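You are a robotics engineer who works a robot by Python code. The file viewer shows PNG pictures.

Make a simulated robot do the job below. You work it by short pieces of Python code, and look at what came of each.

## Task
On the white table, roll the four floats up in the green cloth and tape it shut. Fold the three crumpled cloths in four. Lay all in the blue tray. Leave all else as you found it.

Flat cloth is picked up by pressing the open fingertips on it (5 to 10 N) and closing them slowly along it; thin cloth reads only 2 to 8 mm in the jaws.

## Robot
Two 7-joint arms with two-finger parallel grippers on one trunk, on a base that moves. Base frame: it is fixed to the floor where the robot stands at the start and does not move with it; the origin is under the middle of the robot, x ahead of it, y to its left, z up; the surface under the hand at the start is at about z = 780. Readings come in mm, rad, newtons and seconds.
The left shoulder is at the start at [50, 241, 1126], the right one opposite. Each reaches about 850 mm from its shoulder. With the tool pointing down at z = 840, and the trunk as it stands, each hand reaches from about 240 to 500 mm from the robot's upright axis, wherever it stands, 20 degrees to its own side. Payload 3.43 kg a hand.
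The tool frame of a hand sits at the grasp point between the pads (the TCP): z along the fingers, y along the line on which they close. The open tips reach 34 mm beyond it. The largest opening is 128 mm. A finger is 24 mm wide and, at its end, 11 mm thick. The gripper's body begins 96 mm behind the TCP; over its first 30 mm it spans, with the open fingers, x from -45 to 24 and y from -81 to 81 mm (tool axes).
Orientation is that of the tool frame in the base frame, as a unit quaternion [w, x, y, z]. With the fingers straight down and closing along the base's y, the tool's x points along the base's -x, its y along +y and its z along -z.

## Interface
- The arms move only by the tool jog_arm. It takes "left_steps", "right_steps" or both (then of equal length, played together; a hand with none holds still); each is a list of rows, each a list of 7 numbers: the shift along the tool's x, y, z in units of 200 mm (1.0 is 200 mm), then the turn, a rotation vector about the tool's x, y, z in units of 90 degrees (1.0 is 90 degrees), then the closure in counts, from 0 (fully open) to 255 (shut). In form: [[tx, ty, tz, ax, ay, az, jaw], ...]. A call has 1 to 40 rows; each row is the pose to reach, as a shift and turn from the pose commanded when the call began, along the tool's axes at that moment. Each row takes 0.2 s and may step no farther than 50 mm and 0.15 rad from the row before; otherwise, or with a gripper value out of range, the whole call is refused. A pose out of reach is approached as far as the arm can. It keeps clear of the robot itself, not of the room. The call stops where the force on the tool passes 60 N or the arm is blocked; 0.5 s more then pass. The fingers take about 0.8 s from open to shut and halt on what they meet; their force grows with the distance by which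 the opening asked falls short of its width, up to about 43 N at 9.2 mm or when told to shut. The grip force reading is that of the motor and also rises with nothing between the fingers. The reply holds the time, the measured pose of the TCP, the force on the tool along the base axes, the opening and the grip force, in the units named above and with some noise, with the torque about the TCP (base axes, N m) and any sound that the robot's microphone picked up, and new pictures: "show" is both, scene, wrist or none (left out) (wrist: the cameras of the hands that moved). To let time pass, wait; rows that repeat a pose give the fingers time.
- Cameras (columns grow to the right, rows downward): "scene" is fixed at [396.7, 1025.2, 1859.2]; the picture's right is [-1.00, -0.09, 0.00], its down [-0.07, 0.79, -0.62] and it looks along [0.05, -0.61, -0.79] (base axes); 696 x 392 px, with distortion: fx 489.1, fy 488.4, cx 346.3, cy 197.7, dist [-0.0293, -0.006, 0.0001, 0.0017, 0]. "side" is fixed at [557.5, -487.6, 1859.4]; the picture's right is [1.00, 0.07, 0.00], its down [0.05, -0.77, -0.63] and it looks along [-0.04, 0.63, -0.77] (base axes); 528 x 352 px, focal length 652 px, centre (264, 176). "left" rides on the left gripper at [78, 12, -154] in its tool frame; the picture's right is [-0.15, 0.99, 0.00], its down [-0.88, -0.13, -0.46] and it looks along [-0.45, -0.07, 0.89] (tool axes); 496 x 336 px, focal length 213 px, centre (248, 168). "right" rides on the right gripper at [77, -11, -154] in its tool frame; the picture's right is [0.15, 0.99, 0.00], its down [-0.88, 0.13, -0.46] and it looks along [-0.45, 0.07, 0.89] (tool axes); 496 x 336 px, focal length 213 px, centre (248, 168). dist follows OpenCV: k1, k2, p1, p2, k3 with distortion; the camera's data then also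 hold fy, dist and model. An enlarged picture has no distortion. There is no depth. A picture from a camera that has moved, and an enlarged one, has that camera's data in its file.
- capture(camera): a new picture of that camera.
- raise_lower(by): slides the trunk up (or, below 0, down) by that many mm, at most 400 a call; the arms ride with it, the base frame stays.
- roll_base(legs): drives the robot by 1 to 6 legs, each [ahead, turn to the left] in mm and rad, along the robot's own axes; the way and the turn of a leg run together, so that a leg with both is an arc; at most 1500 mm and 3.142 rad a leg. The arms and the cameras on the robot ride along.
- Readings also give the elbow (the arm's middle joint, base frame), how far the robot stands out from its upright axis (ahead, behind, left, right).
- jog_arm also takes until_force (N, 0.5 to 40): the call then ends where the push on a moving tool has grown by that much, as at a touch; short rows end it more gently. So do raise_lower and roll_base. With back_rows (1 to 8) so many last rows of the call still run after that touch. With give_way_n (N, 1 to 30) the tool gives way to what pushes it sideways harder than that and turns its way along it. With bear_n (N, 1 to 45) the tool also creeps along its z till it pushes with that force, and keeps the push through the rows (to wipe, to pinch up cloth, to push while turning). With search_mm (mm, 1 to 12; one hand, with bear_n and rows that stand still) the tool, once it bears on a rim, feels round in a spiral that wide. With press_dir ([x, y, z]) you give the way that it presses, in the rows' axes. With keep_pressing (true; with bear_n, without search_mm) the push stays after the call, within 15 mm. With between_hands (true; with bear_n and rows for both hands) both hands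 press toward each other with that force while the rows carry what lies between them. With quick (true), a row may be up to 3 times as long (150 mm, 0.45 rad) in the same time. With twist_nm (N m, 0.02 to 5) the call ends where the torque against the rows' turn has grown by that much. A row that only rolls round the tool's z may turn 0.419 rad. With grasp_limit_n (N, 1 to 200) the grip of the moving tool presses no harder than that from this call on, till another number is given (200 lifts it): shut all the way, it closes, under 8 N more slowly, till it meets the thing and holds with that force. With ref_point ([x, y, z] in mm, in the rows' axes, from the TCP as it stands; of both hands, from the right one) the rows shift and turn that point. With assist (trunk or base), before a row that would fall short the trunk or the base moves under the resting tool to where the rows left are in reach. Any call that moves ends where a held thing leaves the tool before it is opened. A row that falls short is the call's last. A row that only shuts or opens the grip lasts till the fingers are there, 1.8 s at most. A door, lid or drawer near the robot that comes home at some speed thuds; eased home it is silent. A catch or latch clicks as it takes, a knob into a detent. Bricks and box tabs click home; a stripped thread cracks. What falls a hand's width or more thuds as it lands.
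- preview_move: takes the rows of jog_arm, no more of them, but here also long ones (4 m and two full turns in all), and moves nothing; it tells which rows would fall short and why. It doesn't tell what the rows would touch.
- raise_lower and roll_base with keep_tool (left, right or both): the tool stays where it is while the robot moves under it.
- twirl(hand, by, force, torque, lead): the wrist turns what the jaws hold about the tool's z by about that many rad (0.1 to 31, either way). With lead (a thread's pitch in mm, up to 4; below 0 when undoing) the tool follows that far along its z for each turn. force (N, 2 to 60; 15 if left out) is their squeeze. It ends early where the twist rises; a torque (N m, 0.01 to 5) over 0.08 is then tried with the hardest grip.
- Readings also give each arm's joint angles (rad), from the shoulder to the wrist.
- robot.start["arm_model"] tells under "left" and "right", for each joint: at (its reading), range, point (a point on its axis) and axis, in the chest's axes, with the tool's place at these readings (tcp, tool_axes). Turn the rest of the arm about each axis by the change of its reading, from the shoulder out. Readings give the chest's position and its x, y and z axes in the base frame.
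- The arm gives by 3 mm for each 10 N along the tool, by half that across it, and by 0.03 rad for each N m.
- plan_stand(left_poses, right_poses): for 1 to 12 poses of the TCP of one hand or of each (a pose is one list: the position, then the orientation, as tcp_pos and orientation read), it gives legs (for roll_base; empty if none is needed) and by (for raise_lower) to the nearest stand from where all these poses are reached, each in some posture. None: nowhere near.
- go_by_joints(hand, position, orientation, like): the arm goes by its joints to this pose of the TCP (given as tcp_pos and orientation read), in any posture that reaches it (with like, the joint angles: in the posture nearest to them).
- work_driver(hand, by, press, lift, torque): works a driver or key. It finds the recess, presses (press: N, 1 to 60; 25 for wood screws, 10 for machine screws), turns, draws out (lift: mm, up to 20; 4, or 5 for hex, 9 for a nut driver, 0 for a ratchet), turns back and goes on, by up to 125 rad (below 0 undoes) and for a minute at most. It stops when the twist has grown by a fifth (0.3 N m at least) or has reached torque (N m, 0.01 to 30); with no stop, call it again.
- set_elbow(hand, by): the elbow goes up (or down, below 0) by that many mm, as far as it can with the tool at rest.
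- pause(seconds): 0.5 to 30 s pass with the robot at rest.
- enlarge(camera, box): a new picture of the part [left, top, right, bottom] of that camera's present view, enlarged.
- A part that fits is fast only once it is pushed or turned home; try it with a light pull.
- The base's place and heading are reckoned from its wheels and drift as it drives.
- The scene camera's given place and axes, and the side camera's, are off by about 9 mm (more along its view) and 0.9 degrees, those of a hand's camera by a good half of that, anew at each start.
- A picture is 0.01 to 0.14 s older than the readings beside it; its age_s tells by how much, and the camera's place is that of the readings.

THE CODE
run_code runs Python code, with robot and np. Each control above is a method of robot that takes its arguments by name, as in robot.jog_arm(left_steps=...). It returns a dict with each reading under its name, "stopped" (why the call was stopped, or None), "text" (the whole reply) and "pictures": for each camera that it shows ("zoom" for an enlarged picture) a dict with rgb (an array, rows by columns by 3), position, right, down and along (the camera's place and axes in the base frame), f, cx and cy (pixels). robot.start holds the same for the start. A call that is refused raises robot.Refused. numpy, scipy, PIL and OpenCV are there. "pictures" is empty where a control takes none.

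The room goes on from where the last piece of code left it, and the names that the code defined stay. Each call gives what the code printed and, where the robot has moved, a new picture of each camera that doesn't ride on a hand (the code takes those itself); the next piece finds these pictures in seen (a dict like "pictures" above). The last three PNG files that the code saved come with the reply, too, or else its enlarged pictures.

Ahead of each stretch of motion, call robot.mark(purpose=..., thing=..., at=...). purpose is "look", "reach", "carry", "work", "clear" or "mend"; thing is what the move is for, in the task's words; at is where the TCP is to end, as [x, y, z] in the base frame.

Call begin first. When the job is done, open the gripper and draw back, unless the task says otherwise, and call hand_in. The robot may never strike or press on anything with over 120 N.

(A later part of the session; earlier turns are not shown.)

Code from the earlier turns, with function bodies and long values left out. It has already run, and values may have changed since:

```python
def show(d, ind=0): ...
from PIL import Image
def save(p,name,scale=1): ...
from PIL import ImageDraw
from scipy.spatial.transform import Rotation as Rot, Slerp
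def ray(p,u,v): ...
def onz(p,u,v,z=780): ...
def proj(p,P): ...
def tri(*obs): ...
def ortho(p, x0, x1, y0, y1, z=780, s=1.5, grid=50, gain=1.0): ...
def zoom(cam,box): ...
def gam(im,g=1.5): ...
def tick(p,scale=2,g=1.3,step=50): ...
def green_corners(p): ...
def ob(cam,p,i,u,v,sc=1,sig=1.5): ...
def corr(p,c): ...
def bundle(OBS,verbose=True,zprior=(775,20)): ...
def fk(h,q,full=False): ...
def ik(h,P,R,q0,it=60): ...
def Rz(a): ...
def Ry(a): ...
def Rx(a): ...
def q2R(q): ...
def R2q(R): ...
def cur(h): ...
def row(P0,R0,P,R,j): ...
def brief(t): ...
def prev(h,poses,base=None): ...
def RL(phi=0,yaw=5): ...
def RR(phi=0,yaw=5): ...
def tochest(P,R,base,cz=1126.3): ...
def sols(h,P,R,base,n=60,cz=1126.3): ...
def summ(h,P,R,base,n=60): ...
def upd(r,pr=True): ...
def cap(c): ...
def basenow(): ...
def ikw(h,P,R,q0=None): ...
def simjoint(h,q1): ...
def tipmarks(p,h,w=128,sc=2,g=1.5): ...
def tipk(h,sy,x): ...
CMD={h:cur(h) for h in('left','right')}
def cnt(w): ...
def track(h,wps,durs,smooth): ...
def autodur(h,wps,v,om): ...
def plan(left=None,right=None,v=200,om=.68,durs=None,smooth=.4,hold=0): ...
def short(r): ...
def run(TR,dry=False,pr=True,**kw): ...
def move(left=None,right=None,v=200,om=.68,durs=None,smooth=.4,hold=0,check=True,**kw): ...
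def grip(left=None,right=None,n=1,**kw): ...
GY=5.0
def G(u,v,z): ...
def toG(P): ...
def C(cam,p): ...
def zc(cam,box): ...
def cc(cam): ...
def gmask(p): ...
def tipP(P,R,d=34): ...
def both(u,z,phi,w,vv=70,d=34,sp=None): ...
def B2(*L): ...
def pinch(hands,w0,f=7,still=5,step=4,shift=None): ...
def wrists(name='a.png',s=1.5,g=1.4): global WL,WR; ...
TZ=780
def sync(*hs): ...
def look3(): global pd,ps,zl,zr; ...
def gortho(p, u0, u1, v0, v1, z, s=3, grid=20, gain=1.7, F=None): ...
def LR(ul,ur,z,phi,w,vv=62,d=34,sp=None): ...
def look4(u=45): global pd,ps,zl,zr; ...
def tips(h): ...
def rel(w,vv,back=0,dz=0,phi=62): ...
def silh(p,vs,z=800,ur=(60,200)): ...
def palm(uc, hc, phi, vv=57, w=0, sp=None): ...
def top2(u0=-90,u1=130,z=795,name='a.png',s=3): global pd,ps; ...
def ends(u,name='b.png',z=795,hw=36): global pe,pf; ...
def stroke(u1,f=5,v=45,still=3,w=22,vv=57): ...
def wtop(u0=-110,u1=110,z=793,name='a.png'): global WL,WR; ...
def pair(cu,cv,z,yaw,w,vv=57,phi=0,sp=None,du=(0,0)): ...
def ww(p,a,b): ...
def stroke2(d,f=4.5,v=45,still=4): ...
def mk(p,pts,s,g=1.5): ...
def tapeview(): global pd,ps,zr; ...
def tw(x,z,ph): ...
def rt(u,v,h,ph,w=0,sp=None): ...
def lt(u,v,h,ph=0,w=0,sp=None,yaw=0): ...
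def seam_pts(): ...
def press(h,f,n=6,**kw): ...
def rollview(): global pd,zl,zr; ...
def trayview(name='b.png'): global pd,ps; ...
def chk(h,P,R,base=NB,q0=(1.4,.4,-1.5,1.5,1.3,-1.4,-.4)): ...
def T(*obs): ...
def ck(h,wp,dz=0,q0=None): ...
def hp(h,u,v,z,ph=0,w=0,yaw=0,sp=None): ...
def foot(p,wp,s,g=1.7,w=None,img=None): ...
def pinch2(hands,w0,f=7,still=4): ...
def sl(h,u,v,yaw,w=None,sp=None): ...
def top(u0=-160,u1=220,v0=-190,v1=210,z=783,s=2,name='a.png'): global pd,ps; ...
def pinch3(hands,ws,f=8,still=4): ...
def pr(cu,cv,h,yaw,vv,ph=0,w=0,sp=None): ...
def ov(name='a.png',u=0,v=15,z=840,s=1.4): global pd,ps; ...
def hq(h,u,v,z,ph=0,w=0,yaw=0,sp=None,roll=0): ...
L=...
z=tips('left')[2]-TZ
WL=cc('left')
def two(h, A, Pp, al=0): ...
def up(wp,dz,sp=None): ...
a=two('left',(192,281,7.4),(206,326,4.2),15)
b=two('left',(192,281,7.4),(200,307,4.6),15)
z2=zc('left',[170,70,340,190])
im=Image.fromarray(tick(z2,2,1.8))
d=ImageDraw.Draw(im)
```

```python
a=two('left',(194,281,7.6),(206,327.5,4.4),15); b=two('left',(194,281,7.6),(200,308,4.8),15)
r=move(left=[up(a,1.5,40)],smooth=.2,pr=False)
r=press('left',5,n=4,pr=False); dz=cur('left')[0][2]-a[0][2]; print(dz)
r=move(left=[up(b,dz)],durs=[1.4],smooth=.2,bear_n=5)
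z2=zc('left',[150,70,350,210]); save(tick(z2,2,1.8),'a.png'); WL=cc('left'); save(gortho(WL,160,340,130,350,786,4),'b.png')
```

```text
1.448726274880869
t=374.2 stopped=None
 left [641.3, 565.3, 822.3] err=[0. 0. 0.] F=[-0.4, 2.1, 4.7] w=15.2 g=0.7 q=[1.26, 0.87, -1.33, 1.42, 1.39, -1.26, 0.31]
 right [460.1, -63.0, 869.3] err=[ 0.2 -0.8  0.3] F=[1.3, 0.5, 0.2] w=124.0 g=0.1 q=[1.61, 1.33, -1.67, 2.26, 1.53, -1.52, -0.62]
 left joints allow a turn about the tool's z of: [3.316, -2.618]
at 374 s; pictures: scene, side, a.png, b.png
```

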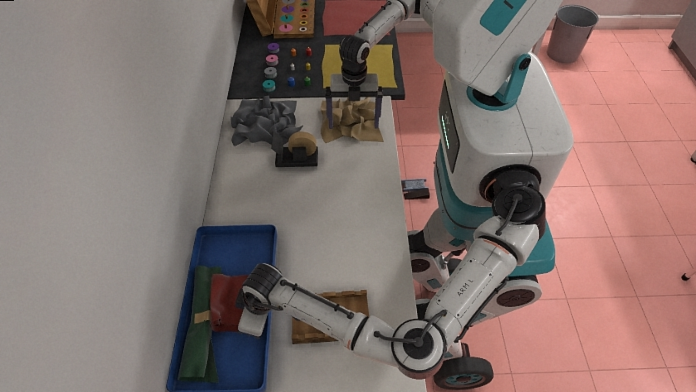

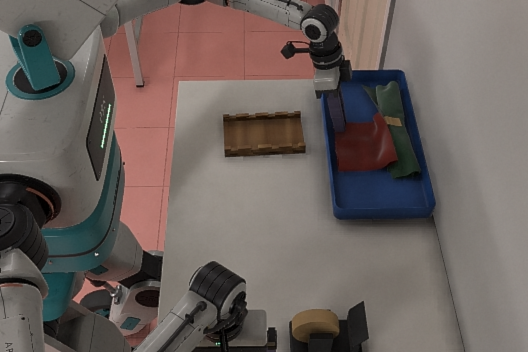

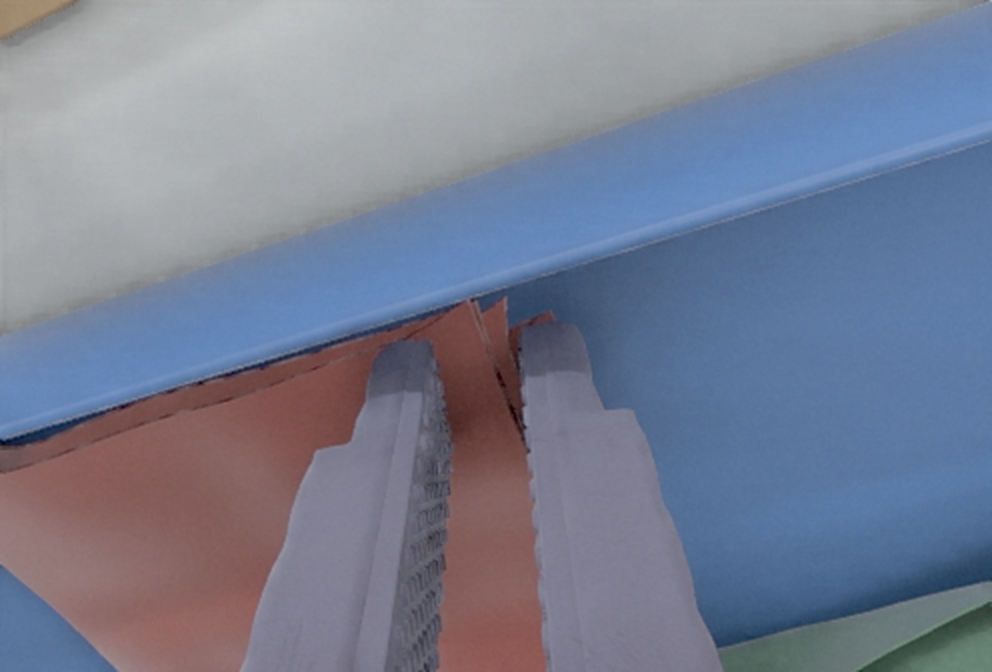

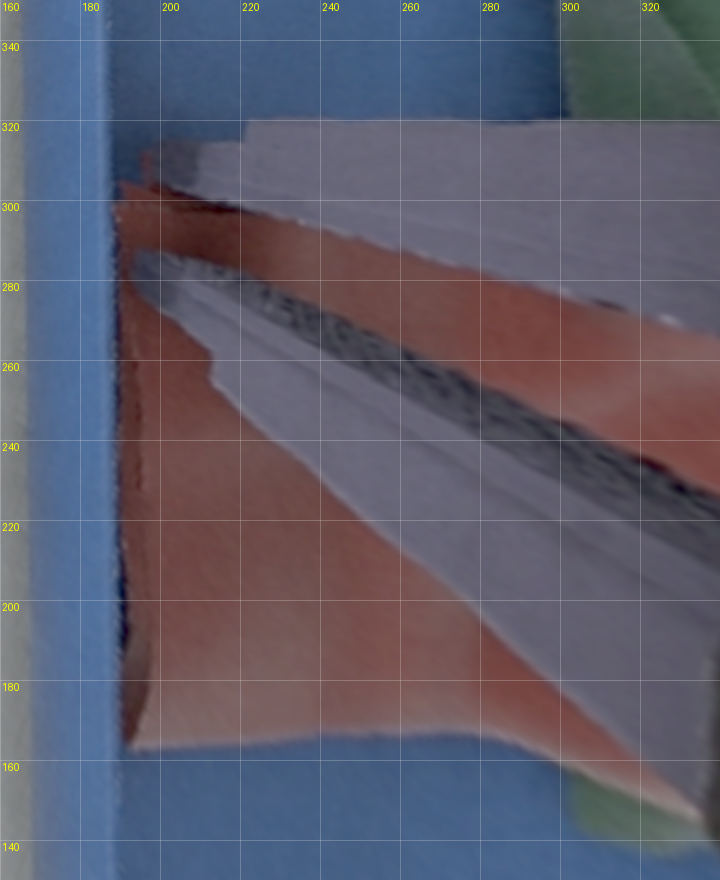

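```python
robot.mark(purpose='carry',thing='red cloth folded in four, along the blue tray',at=hq('left',250,286,28,10,0,60)[0].tolist())
r=move(left=[(CMD['left'][0]+[0,0,18],CMD['left'][1],15,70),hq('left',235,290,36,10,0,66,110),hq('left',250,286,26,10,0,60,70)],smooth=.3); sync('left')
WL=cc('left'); save(gortho(WL,160,340,130,350,786,4),'a.png'); trayview()
```

```text
t=376.1 stopped=None
 left [686.7, 554.6, 838.1] err=[-0.3 -1.3 -1.4] F=[1.2, 1.3, 1.5] w=0.0 g=32.5 q=[1.38, 0.62, -1.39, 1.11, 1.33, -1.42, -0.05]
 right [460.3, -62.8, 869.3] err=[ 0.4 -0.6  0.3] F=[0.4, 0.1, 1.5] w=124.0 g=0.1 q=[1.61, 1.33, -1.67, 2.26, 1.53, -1.52, -0.62]
 left joints allow a turn about the tool's z of: [2.967, -3.142]
at 376 s; pictures: scene, side, a.png, b.png
```

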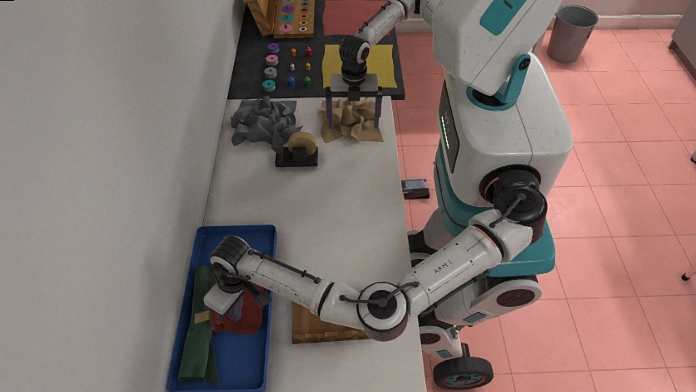

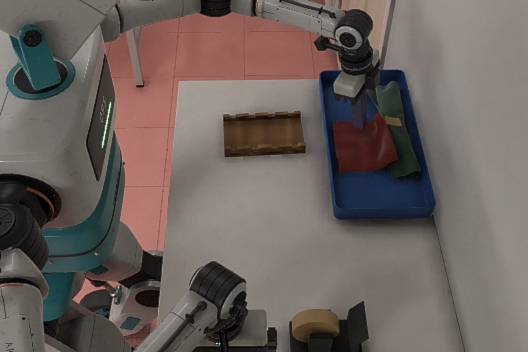

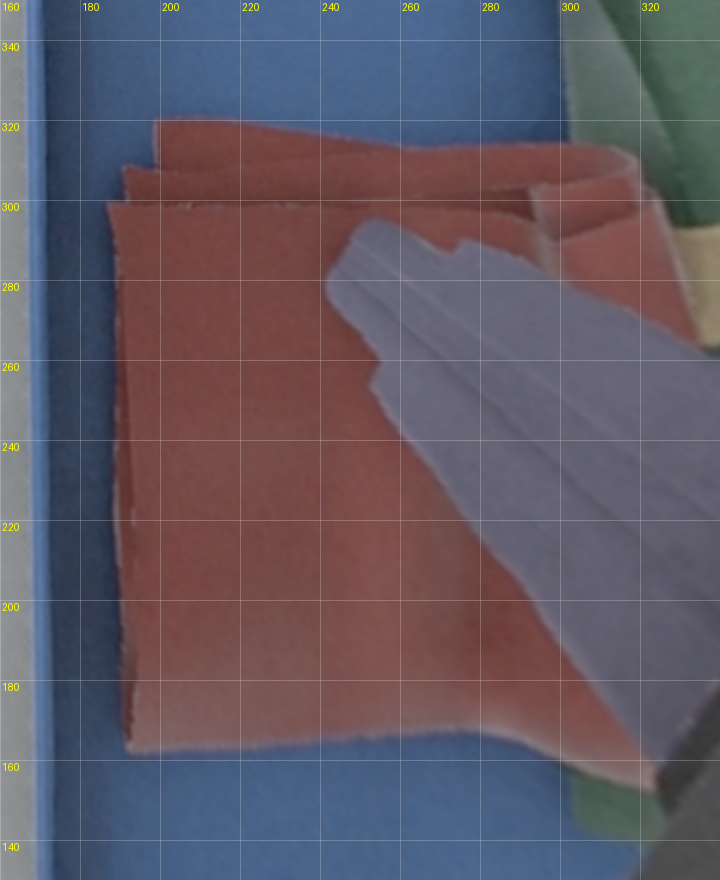

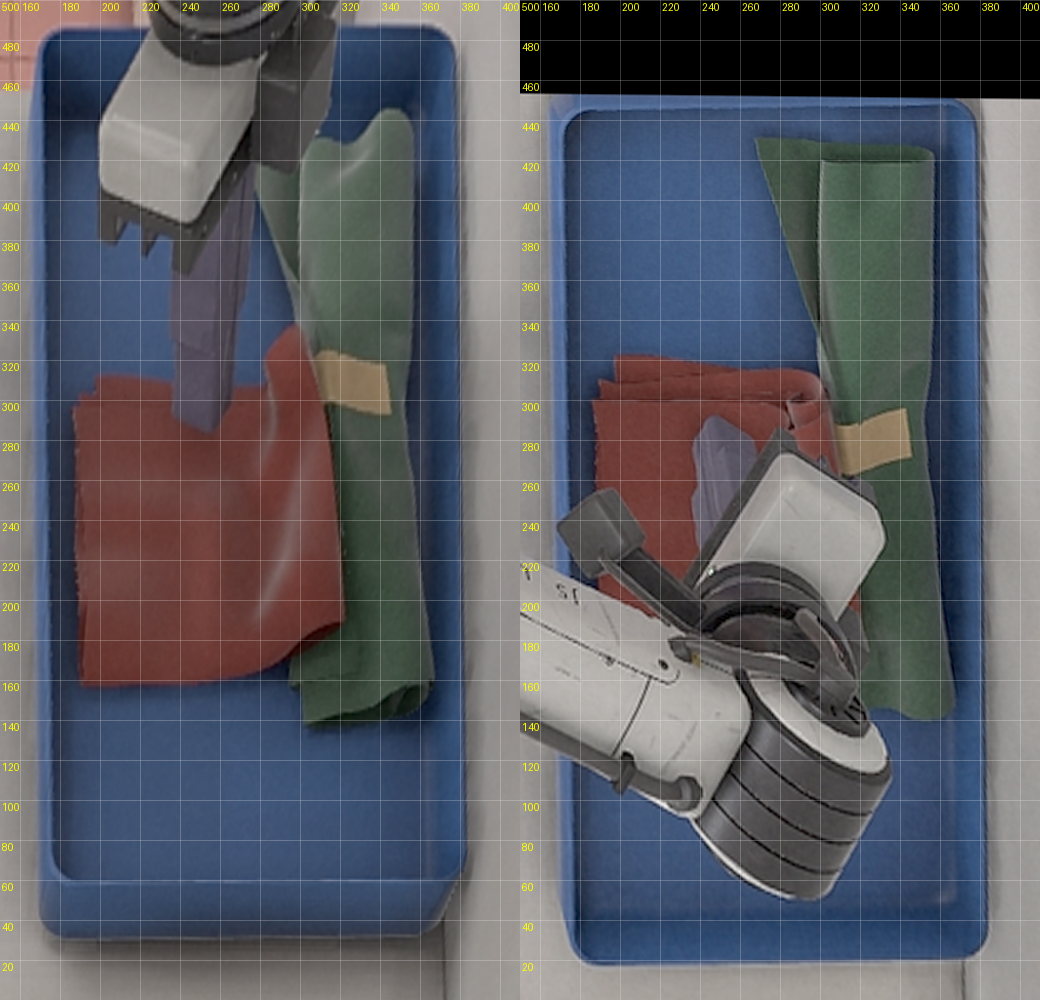

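```python
robot.mark(purpose='carry',thing='red cloth folded in four, along the blue tray',at=hq('left',245,414,10,10,0,60)[0].tolist())
r=move(left=[hq('left',254,287,12,10,0,60,50)],smooth=.2,pr=False)
r=press('left',6,n=4,pr=False); z=tips('left')[2]-TZ; print(z)
r=move(left=[hq('left',245,300,z,10,0,60,50),hq('left',244,414,z,10,0,60,80)],bear_n=6)
trayview(); WL=cc('left'); save(tick(WL,2,1.7),'a.png')
```

```text
10.57288711854494
t=380.6 stopped=None
 left [671.6, 681.9, 823.7] err=[0. 0. 0.] F=[0.7, 0.0, 4.3] w=0.0 g=33.0 q=[1.33, 0.76, -1.32, 0.94, 1.36, -1.37, -0.37]
 right [460.0, -63.2, 869.3] err=[ 0.1 -1.   0.3] F=[0.4, 0.1, 1.4] w=124.0 g=0.0 q=[1.61, 1.33, -1.67, 2.26, 1.53, -1.52, -0.62]
 left joints allow a turn about the tool's z of: [2.618, -3.316]
at 381 s; pictures: scene, side, b.png, a.png
```

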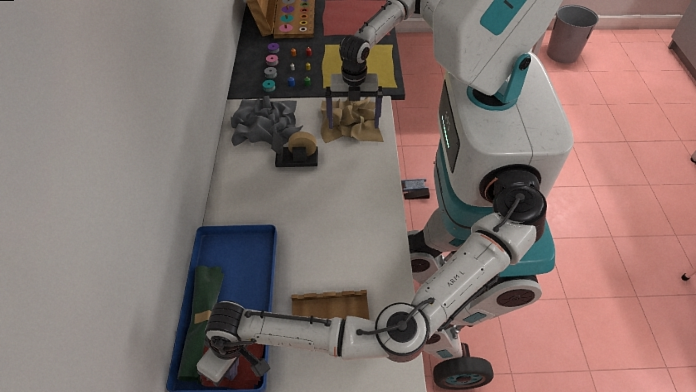

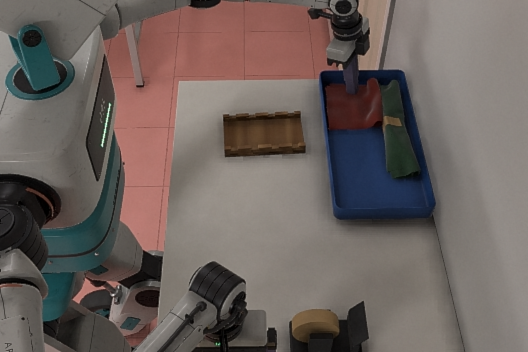

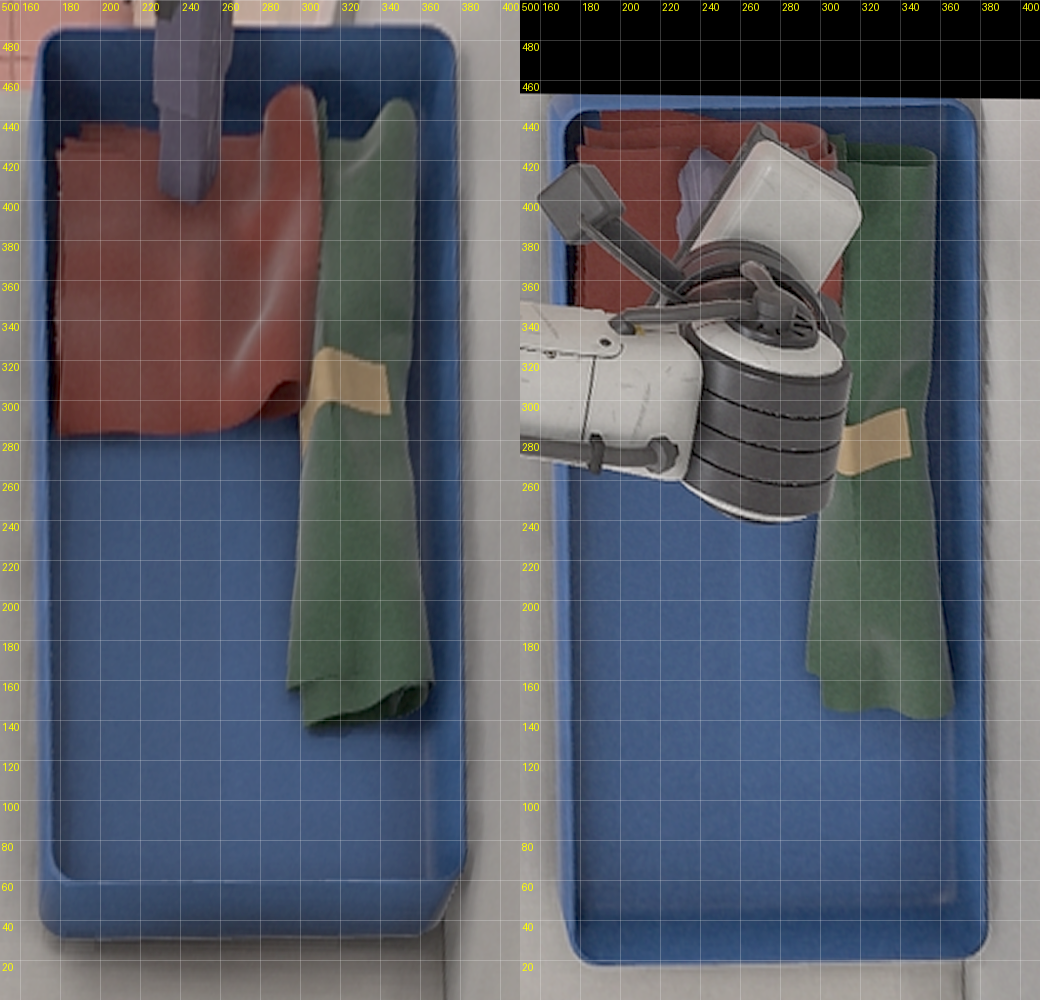

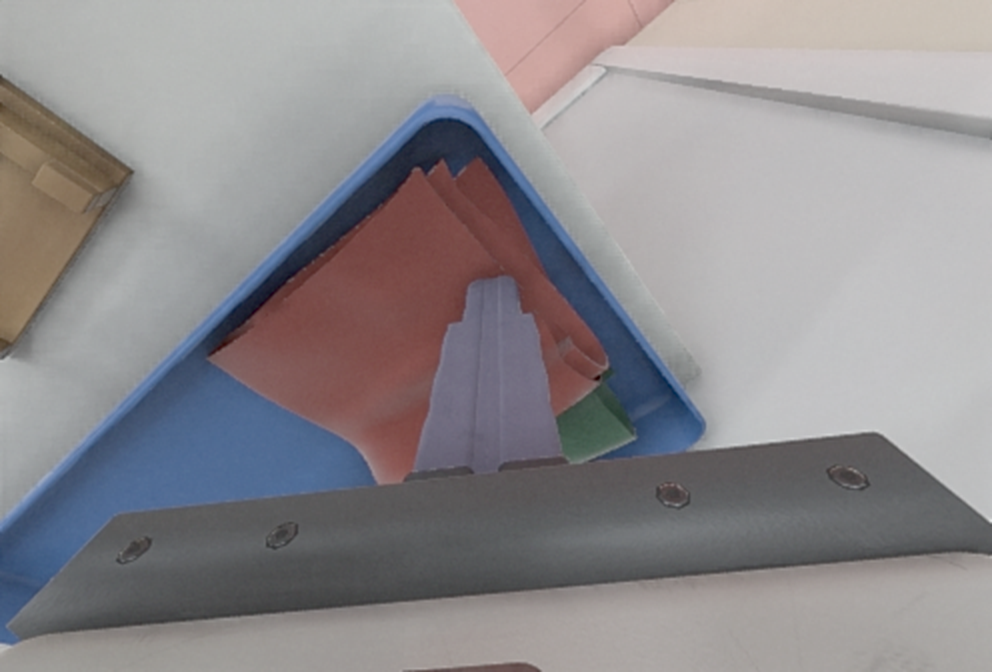

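```python
z=tips('left')[2]-TZ
r=move(left=[hq('left',244,424,z,10,0,60,40)],smooth=.2,bear_n=6,pr=False)
L=[hq('left',244,422,45,10,0,60,110),hq('left',200,340,100,6,0,35,220),hq('left',110,190,110,0,0,0,220)]
Rr=[hq('right',-36,-311,48,0,124,0),hq('right',-36,-313,28,0,124,0),hq('right',-36,-314,5,0,124,0)]
robot.mark(purpose='reach',thing='left corners of the tan crumpled cloth',at=Rr[-1][0].tolist())
r=move(left=L,right=Rr); sync('left')
r=press('right',8,n=4)
WR=cc('right'); save(tick(WR,2,1.7),'a.png'); trayview()
for nm,w in (('lead',(hq('left',135,140,2,0,0,-90),hq('right',-115,140,2,0,0,-90))),('lead0',(hq('left',135,140,2,0,0,0),hq('right',-115,140,2,0,0,0))),('hang',(hq('left',135,170,125,0,0,-90),hq('right',-115,170,125,0,0,-90))),('end',(hq('left',135,30,10,0,0,-90,roll=30),hq('right',-115,30,10,0,0,-90,roll=30))),('end2',(hq('left',135,0,10,0,0,-90,roll=35),hq('right',-115,0,10,0,0,-90,roll=35)))):
    print(nm,ck('left',w[0]),ck('right',w[1]), toG(w[0][0]-w[0][1][:,2]*236).round())
```

```text
t=384.5 stopped=None
 left [561.6, 449.9, 920.3] err=[-0.2  1.3 -3.7] F=[1.7, 1.3, 1.7] w=0.0 g=32.9 q=[1.48, 0.67, -1.33, 1.65, 1.51, -1.77, -0.62]
 right [460.9, -66.5, 819.3] err=[ 0.7 -0.3  0.3] F=[-1.0, 1.1, 2.8] w=124.0 g=0.1 q=[1.49, 1.32, -1.73, 2.24, 1.41, -1.4, -0.63]
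 left joints allow a turn about the tool's z of: [2.269, -3.665]
 right joints allow a turn about the tool's z of: [3.491, -2.269]
t=385.4 stopped=None
 left [561.5, 450.2, 920.2] err=[-0.1  0.3 -0.1] F=[1.7, 1.2, 1.7] w=0.0 g=32.9 q=[1.48, 0.68, -1.32, 1.65, 1.51, -1.76, -0.62]
 right [460.9, -66.5, 816.3] err=[0. 0. 0.] F=[-0.1, 1.0, 4.2] w=124.0 g=0.1 q=[1.49, 1.32, -1.73, 2.23, 1.4, -1.4, -0.63]
 left_mean force: [1.67, 1.22, 1.69]
 right_mean force: [-0.13, 0.96, 3.06]
 right joints allow a turn about the tool's z of: [3.491, -2.269]
lead l e=0.000 m=0.55 q=[1.46, 0.51, -1.62, 1.47, 1.48, -1.46, -2.18] r e=0.001 m=0.17 q=[1.31, -0.23, -1.61, 1.65, 1.32, -1.61, 1.89] [ 135.  140. 1052.]
lead0 l e=0.000 m=0.54 q=[1.44, 0.51, -1.6, 1.47, 1.47, -1.47, -0.61] r e=0.000 m=0.16 q=[1.4, -0.24, -1.67, 1.65, 1.4, -1.53, 0.34] [ 135.  140. 1052.]
hang l e=0.000 m=0.32 q=[1.63, 0.58, -1.49, 1.51, 1.62, -1.69, -2.23] r e=0.001 m=0.06 q=[1.62, -0.34, -1.43, 1.53, 1.61, -1.7, 1.89] [ 135.  170. 1175.]
end l e=0.000 m=0.11 q=[1.48, -0.3, -1.84, 0.72, 1.42, -1.79, -2.14] r e=0.000 m=0.15 q=[1.14, 0.61, -1.57, 2.36, 1.05, -1.13, 1.77] [ 135. -105. 1024.]
end2 l e=0.068 m=0.02 q=[1.34, -0.38, -1.57, 0.63, 1.04, -1.93, -2.18] r e=0.000 m=0.09 q=[1.07, 0.82, -1.55, 2.42, 1.06, -0.99, 1.61] [ 135. -155. 1011.]
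at 385 s; pictures: scene, side, a.png, b.png
```

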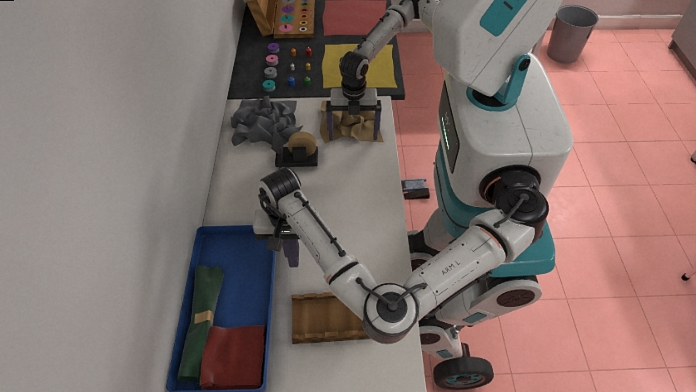

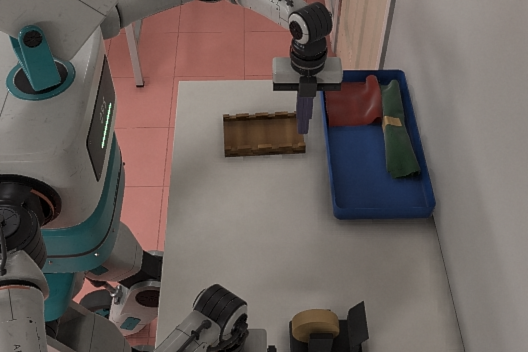

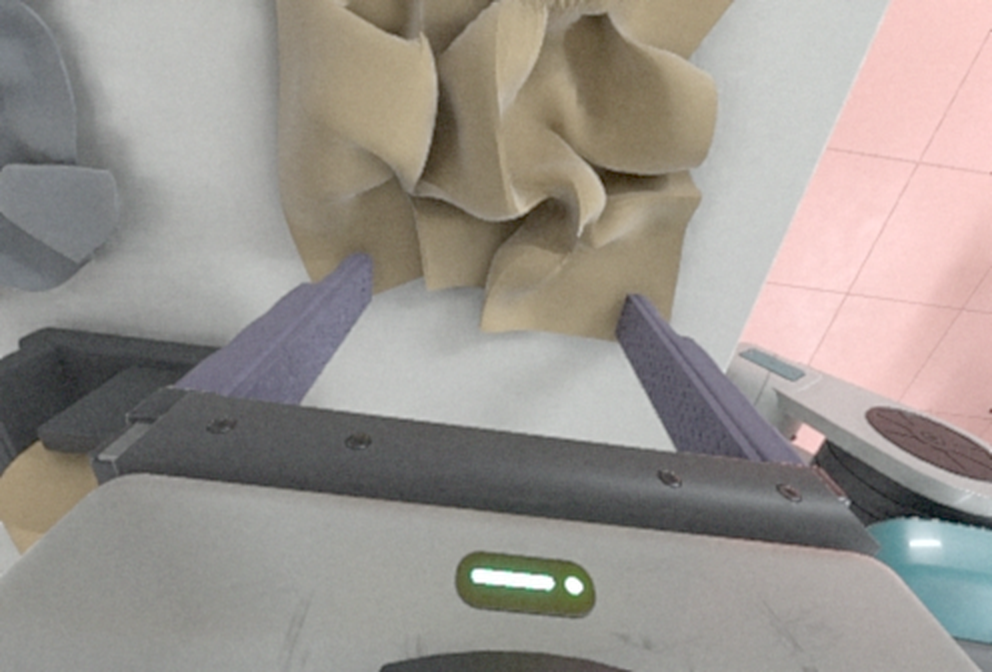

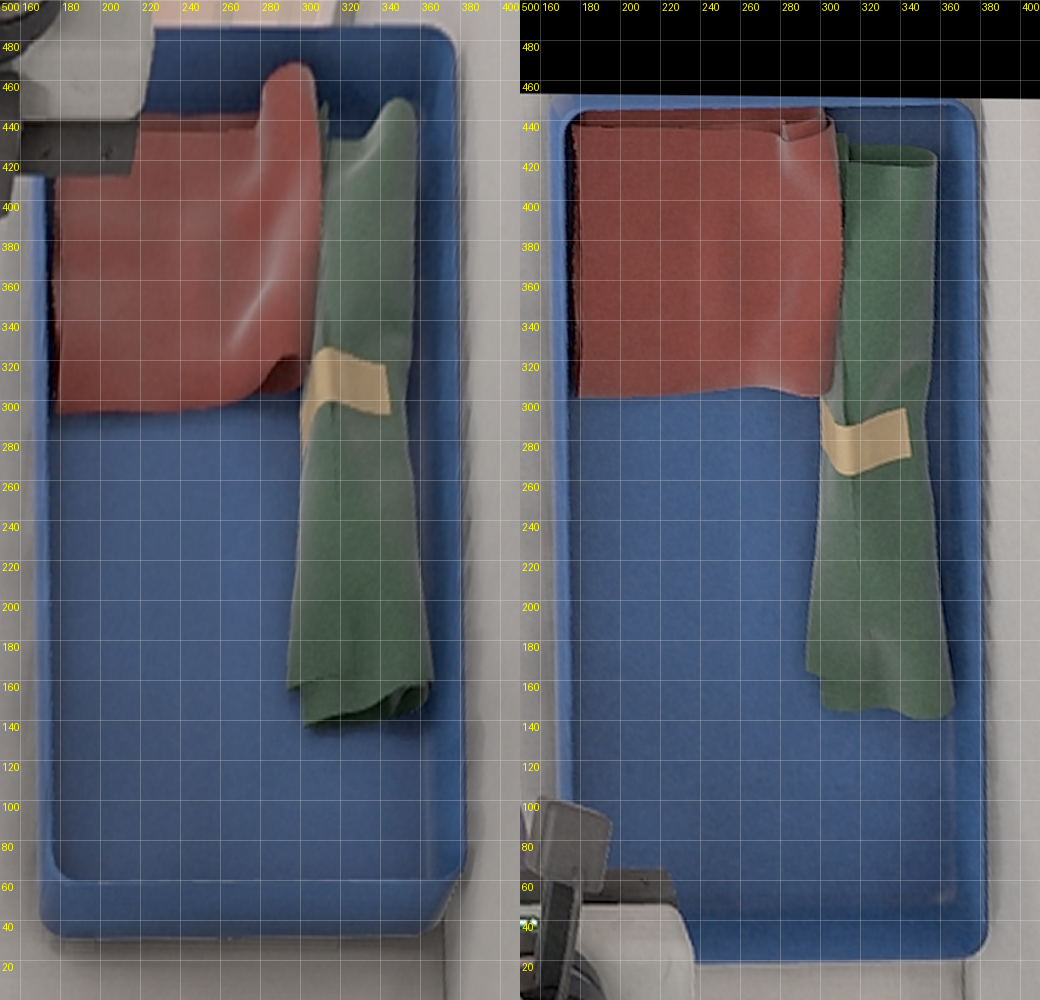

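```python
z=tips('right')[2]-TZ
Rr=[hq('right',-36,-314,z,0,124,0),hq('right',-42,-280,z,0,124,0),hq('right',-42,-150,z,0,124,0),hq('right',-40,-50,z,0,124,0)]
robot.mark(purpose='carry',thing='tan cloth: slide it to the free area',at=Rr[-1][0].tolist())
r=move(right=Rr,durs=[.5,.4,1.1,.85],bear_n=8)
top(-180,200,-400,0); WR=cc('right'); save(tick(WR,2,1.7),'b.png')
```

```text
t=389.2 stopped=None
 left [561.3, 449.9, 920.4] err=[-0.3  0.   0.1] F=[1.7, 1.2, 1.6] w=0.0 g=32.4 q=[1.48, 0.68, -1.32, 1.65, 1.51, -1.76, -0.62]
 right [432.6, 195.7, 816.0] err=[0. 0. 0.] F=[-1.5, -2.8, 8.5] w=124.0 g=0.1 q=[1.4, 0.42, -1.64, 2.05, 1.37, -1.53, 0.08]
 right joints allow a turn about the tool's z of: [3.142, -2.967]
at 389 s; pictures: scene, side, a.png, b.png
```

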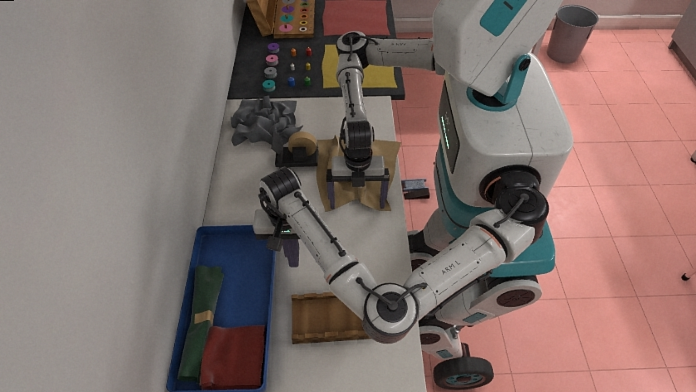

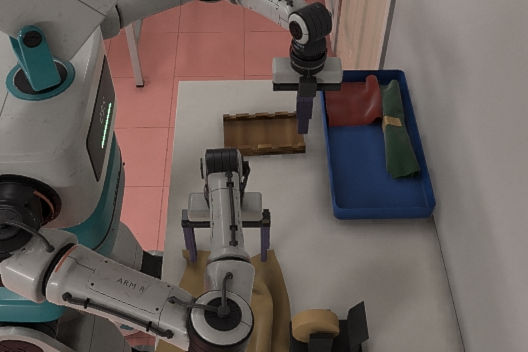

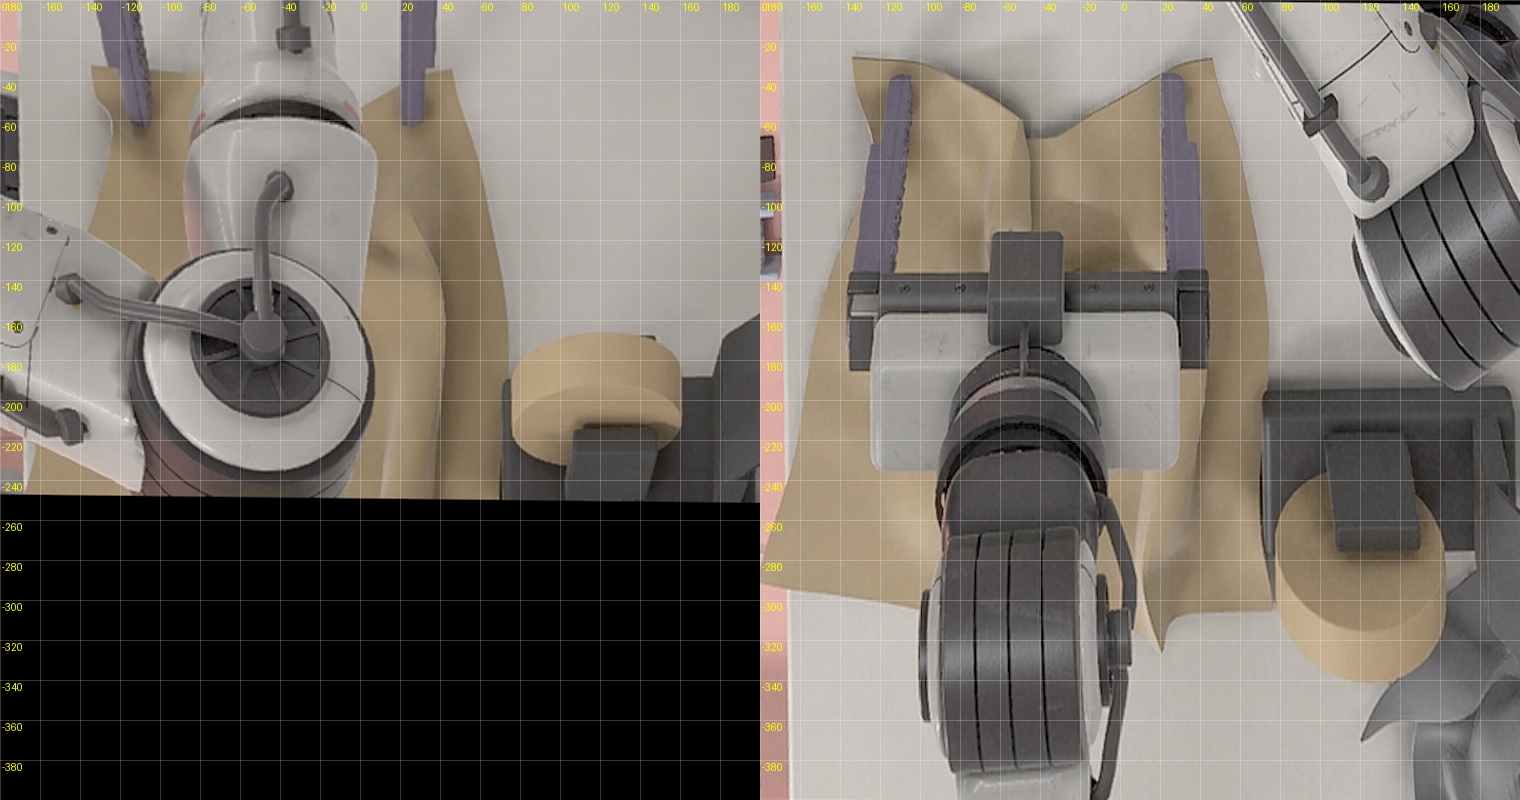

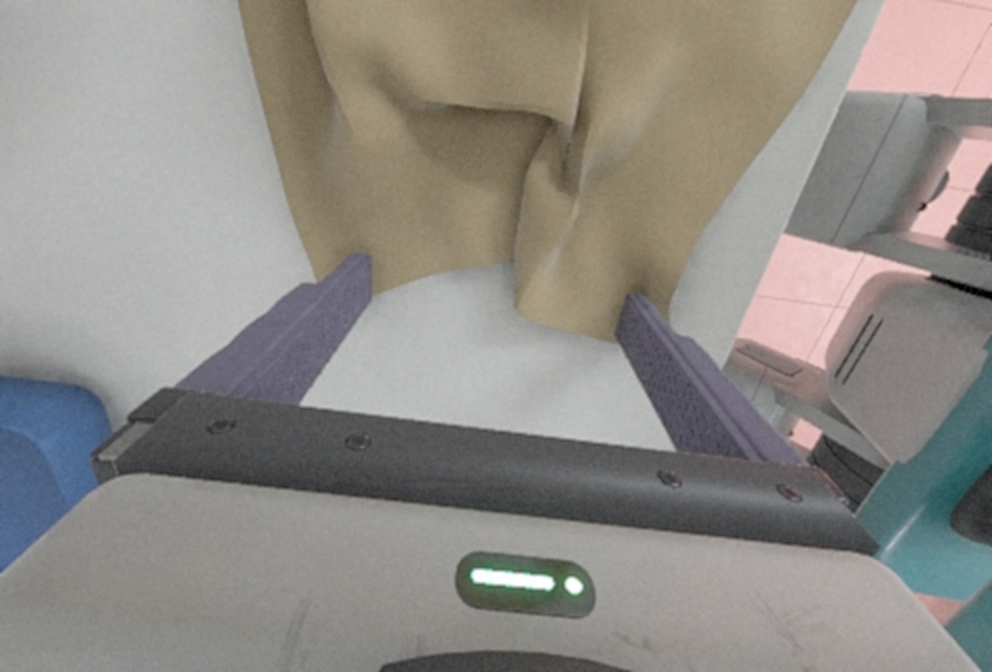

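```python
Rr=[hq('right',-40,-50,28,0,124,0,100),hq('right',-100,-46,48,0,40,0,130),hq('right',-118,-45,35,0,0,0,80),hq('right',-118,-45,24,0,0,0,60)]
L=[hq('left',100,130,105,0,0,-20),hq('left',70,30,85,0,0,-60),hq('left',40,-40,50,0,0,-85),hq('left',33,-47,24,0,0,-85)]
robot.mark(purpose='reach',thing='leading corners of the tan cloth',at=L[-1][0].tolist())
r=move(left=L,right=Rr); sync()
top(-180,200,-330,40); wrists('b.png',1.5,1.6)
```

```text
t=392.3 stopped=None
 left [505.7, 205.4, 838.8] err=[-0.  -0.4  0.8] F=[1.9, 0.2, 1.3] w=0.0 g=32.3 q=[1.4, 0.09, -1.51, 1.56, 1.4, -1.6, -1.61]
 right [355.0, 194.8, 835.1] err=[-0.1  0.2 -2.9] F=[0.8, -0.1, 2.4] w=0.0 g=32.5 q=[1.4, 0.36, -1.62, 2.28, 1.38, -1.59, 0.36]
 left joints allow a turn about the tool's z of: [1.396, -4.712]
 right joints allow a turn about the tool's z of: [2.793, -3.316]
at 392 s; pictures: scene, side, a.png, b.png
```

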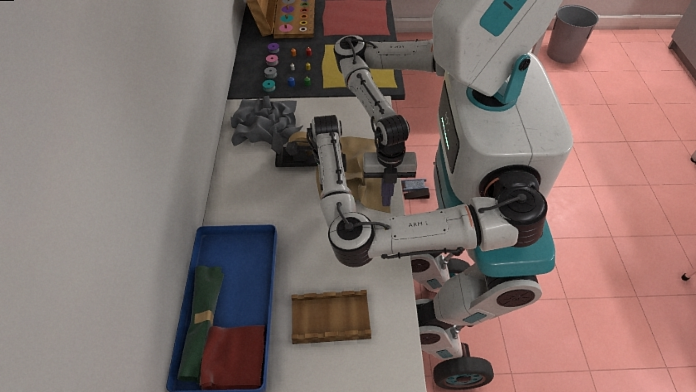

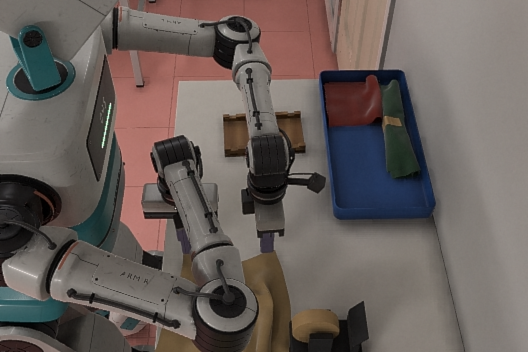

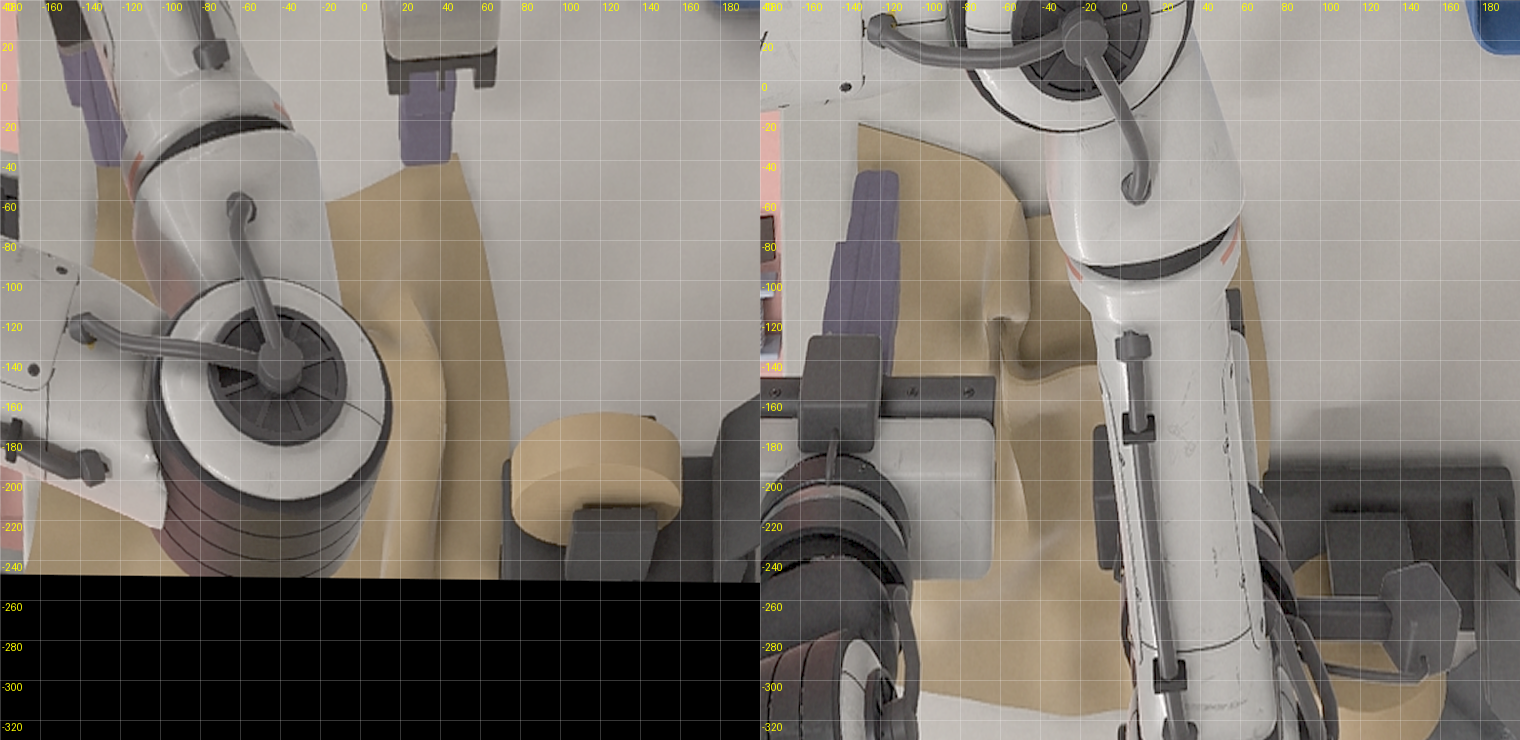

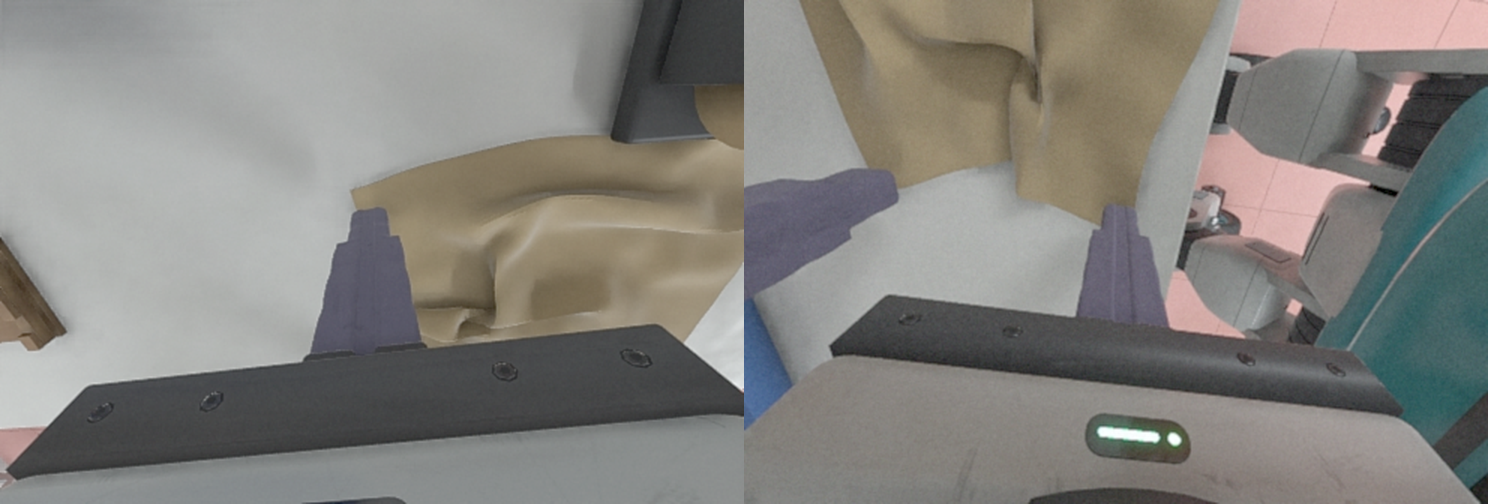

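```python
robot.mark(purpose='reach',thing='leading corners of the tan cloth',at=hq('left',35,-49,2,0,0,-85)[0].tolist())
r=move(left=[hq('left',35,-49,3,0,0,-85,60)],right=[hq('right',-119,-42,3,0,0,0,60)],smooth=.2,pr=False)
L=[hq('left',35,-49,2,0,0,-85),hq('left',58,20,2,0,0,-90),hq('left',100,90,2,0,0,-98),hq('left',136,134,2,0,0,-105)]
Rr=[hq('right',-119,-42,2,0,0,0),hq('right',-118,24,2,0,0,4),hq('right',-114,92,2,0,0,9),hq('right',-106,136,2,0,0,14)]
robot.mark(purpose='work',thing='tan cloth: slide it to the free area and spread it',at=L[-1][0].tolist())
r=move(left=L,right=Rr,durs=[.7,.7,.8,.7],bear_n=7)
top(); wrists('b.png',1.5,1.6)
```

```text
t=397.1 stopped=None
 left [592.1, 394.1, 815.5] err=[0. 0. 0.] F=[-0.1, 0.0, 7.6] w=0.0 g=33.1 q=[1.38, 0.49, -1.5, 1.46, 1.41, -1.52, -2.45]
 right [350.7, 375.7, 815.9] err=[0. 0. 0.] F=[0.2, -1.2, 6.8] w=0.0 g=32.4 q=[1.36, -0.22, -1.63, 1.64, 1.36, -1.57, 0.06]
 left joints allow a turn about the tool's z of: [0.524, -5.585]
 right joints allow a turn about the tool's z of: [2.967, -2.967]
at 397 s; pictures: scene, side, a.png, b.png
```

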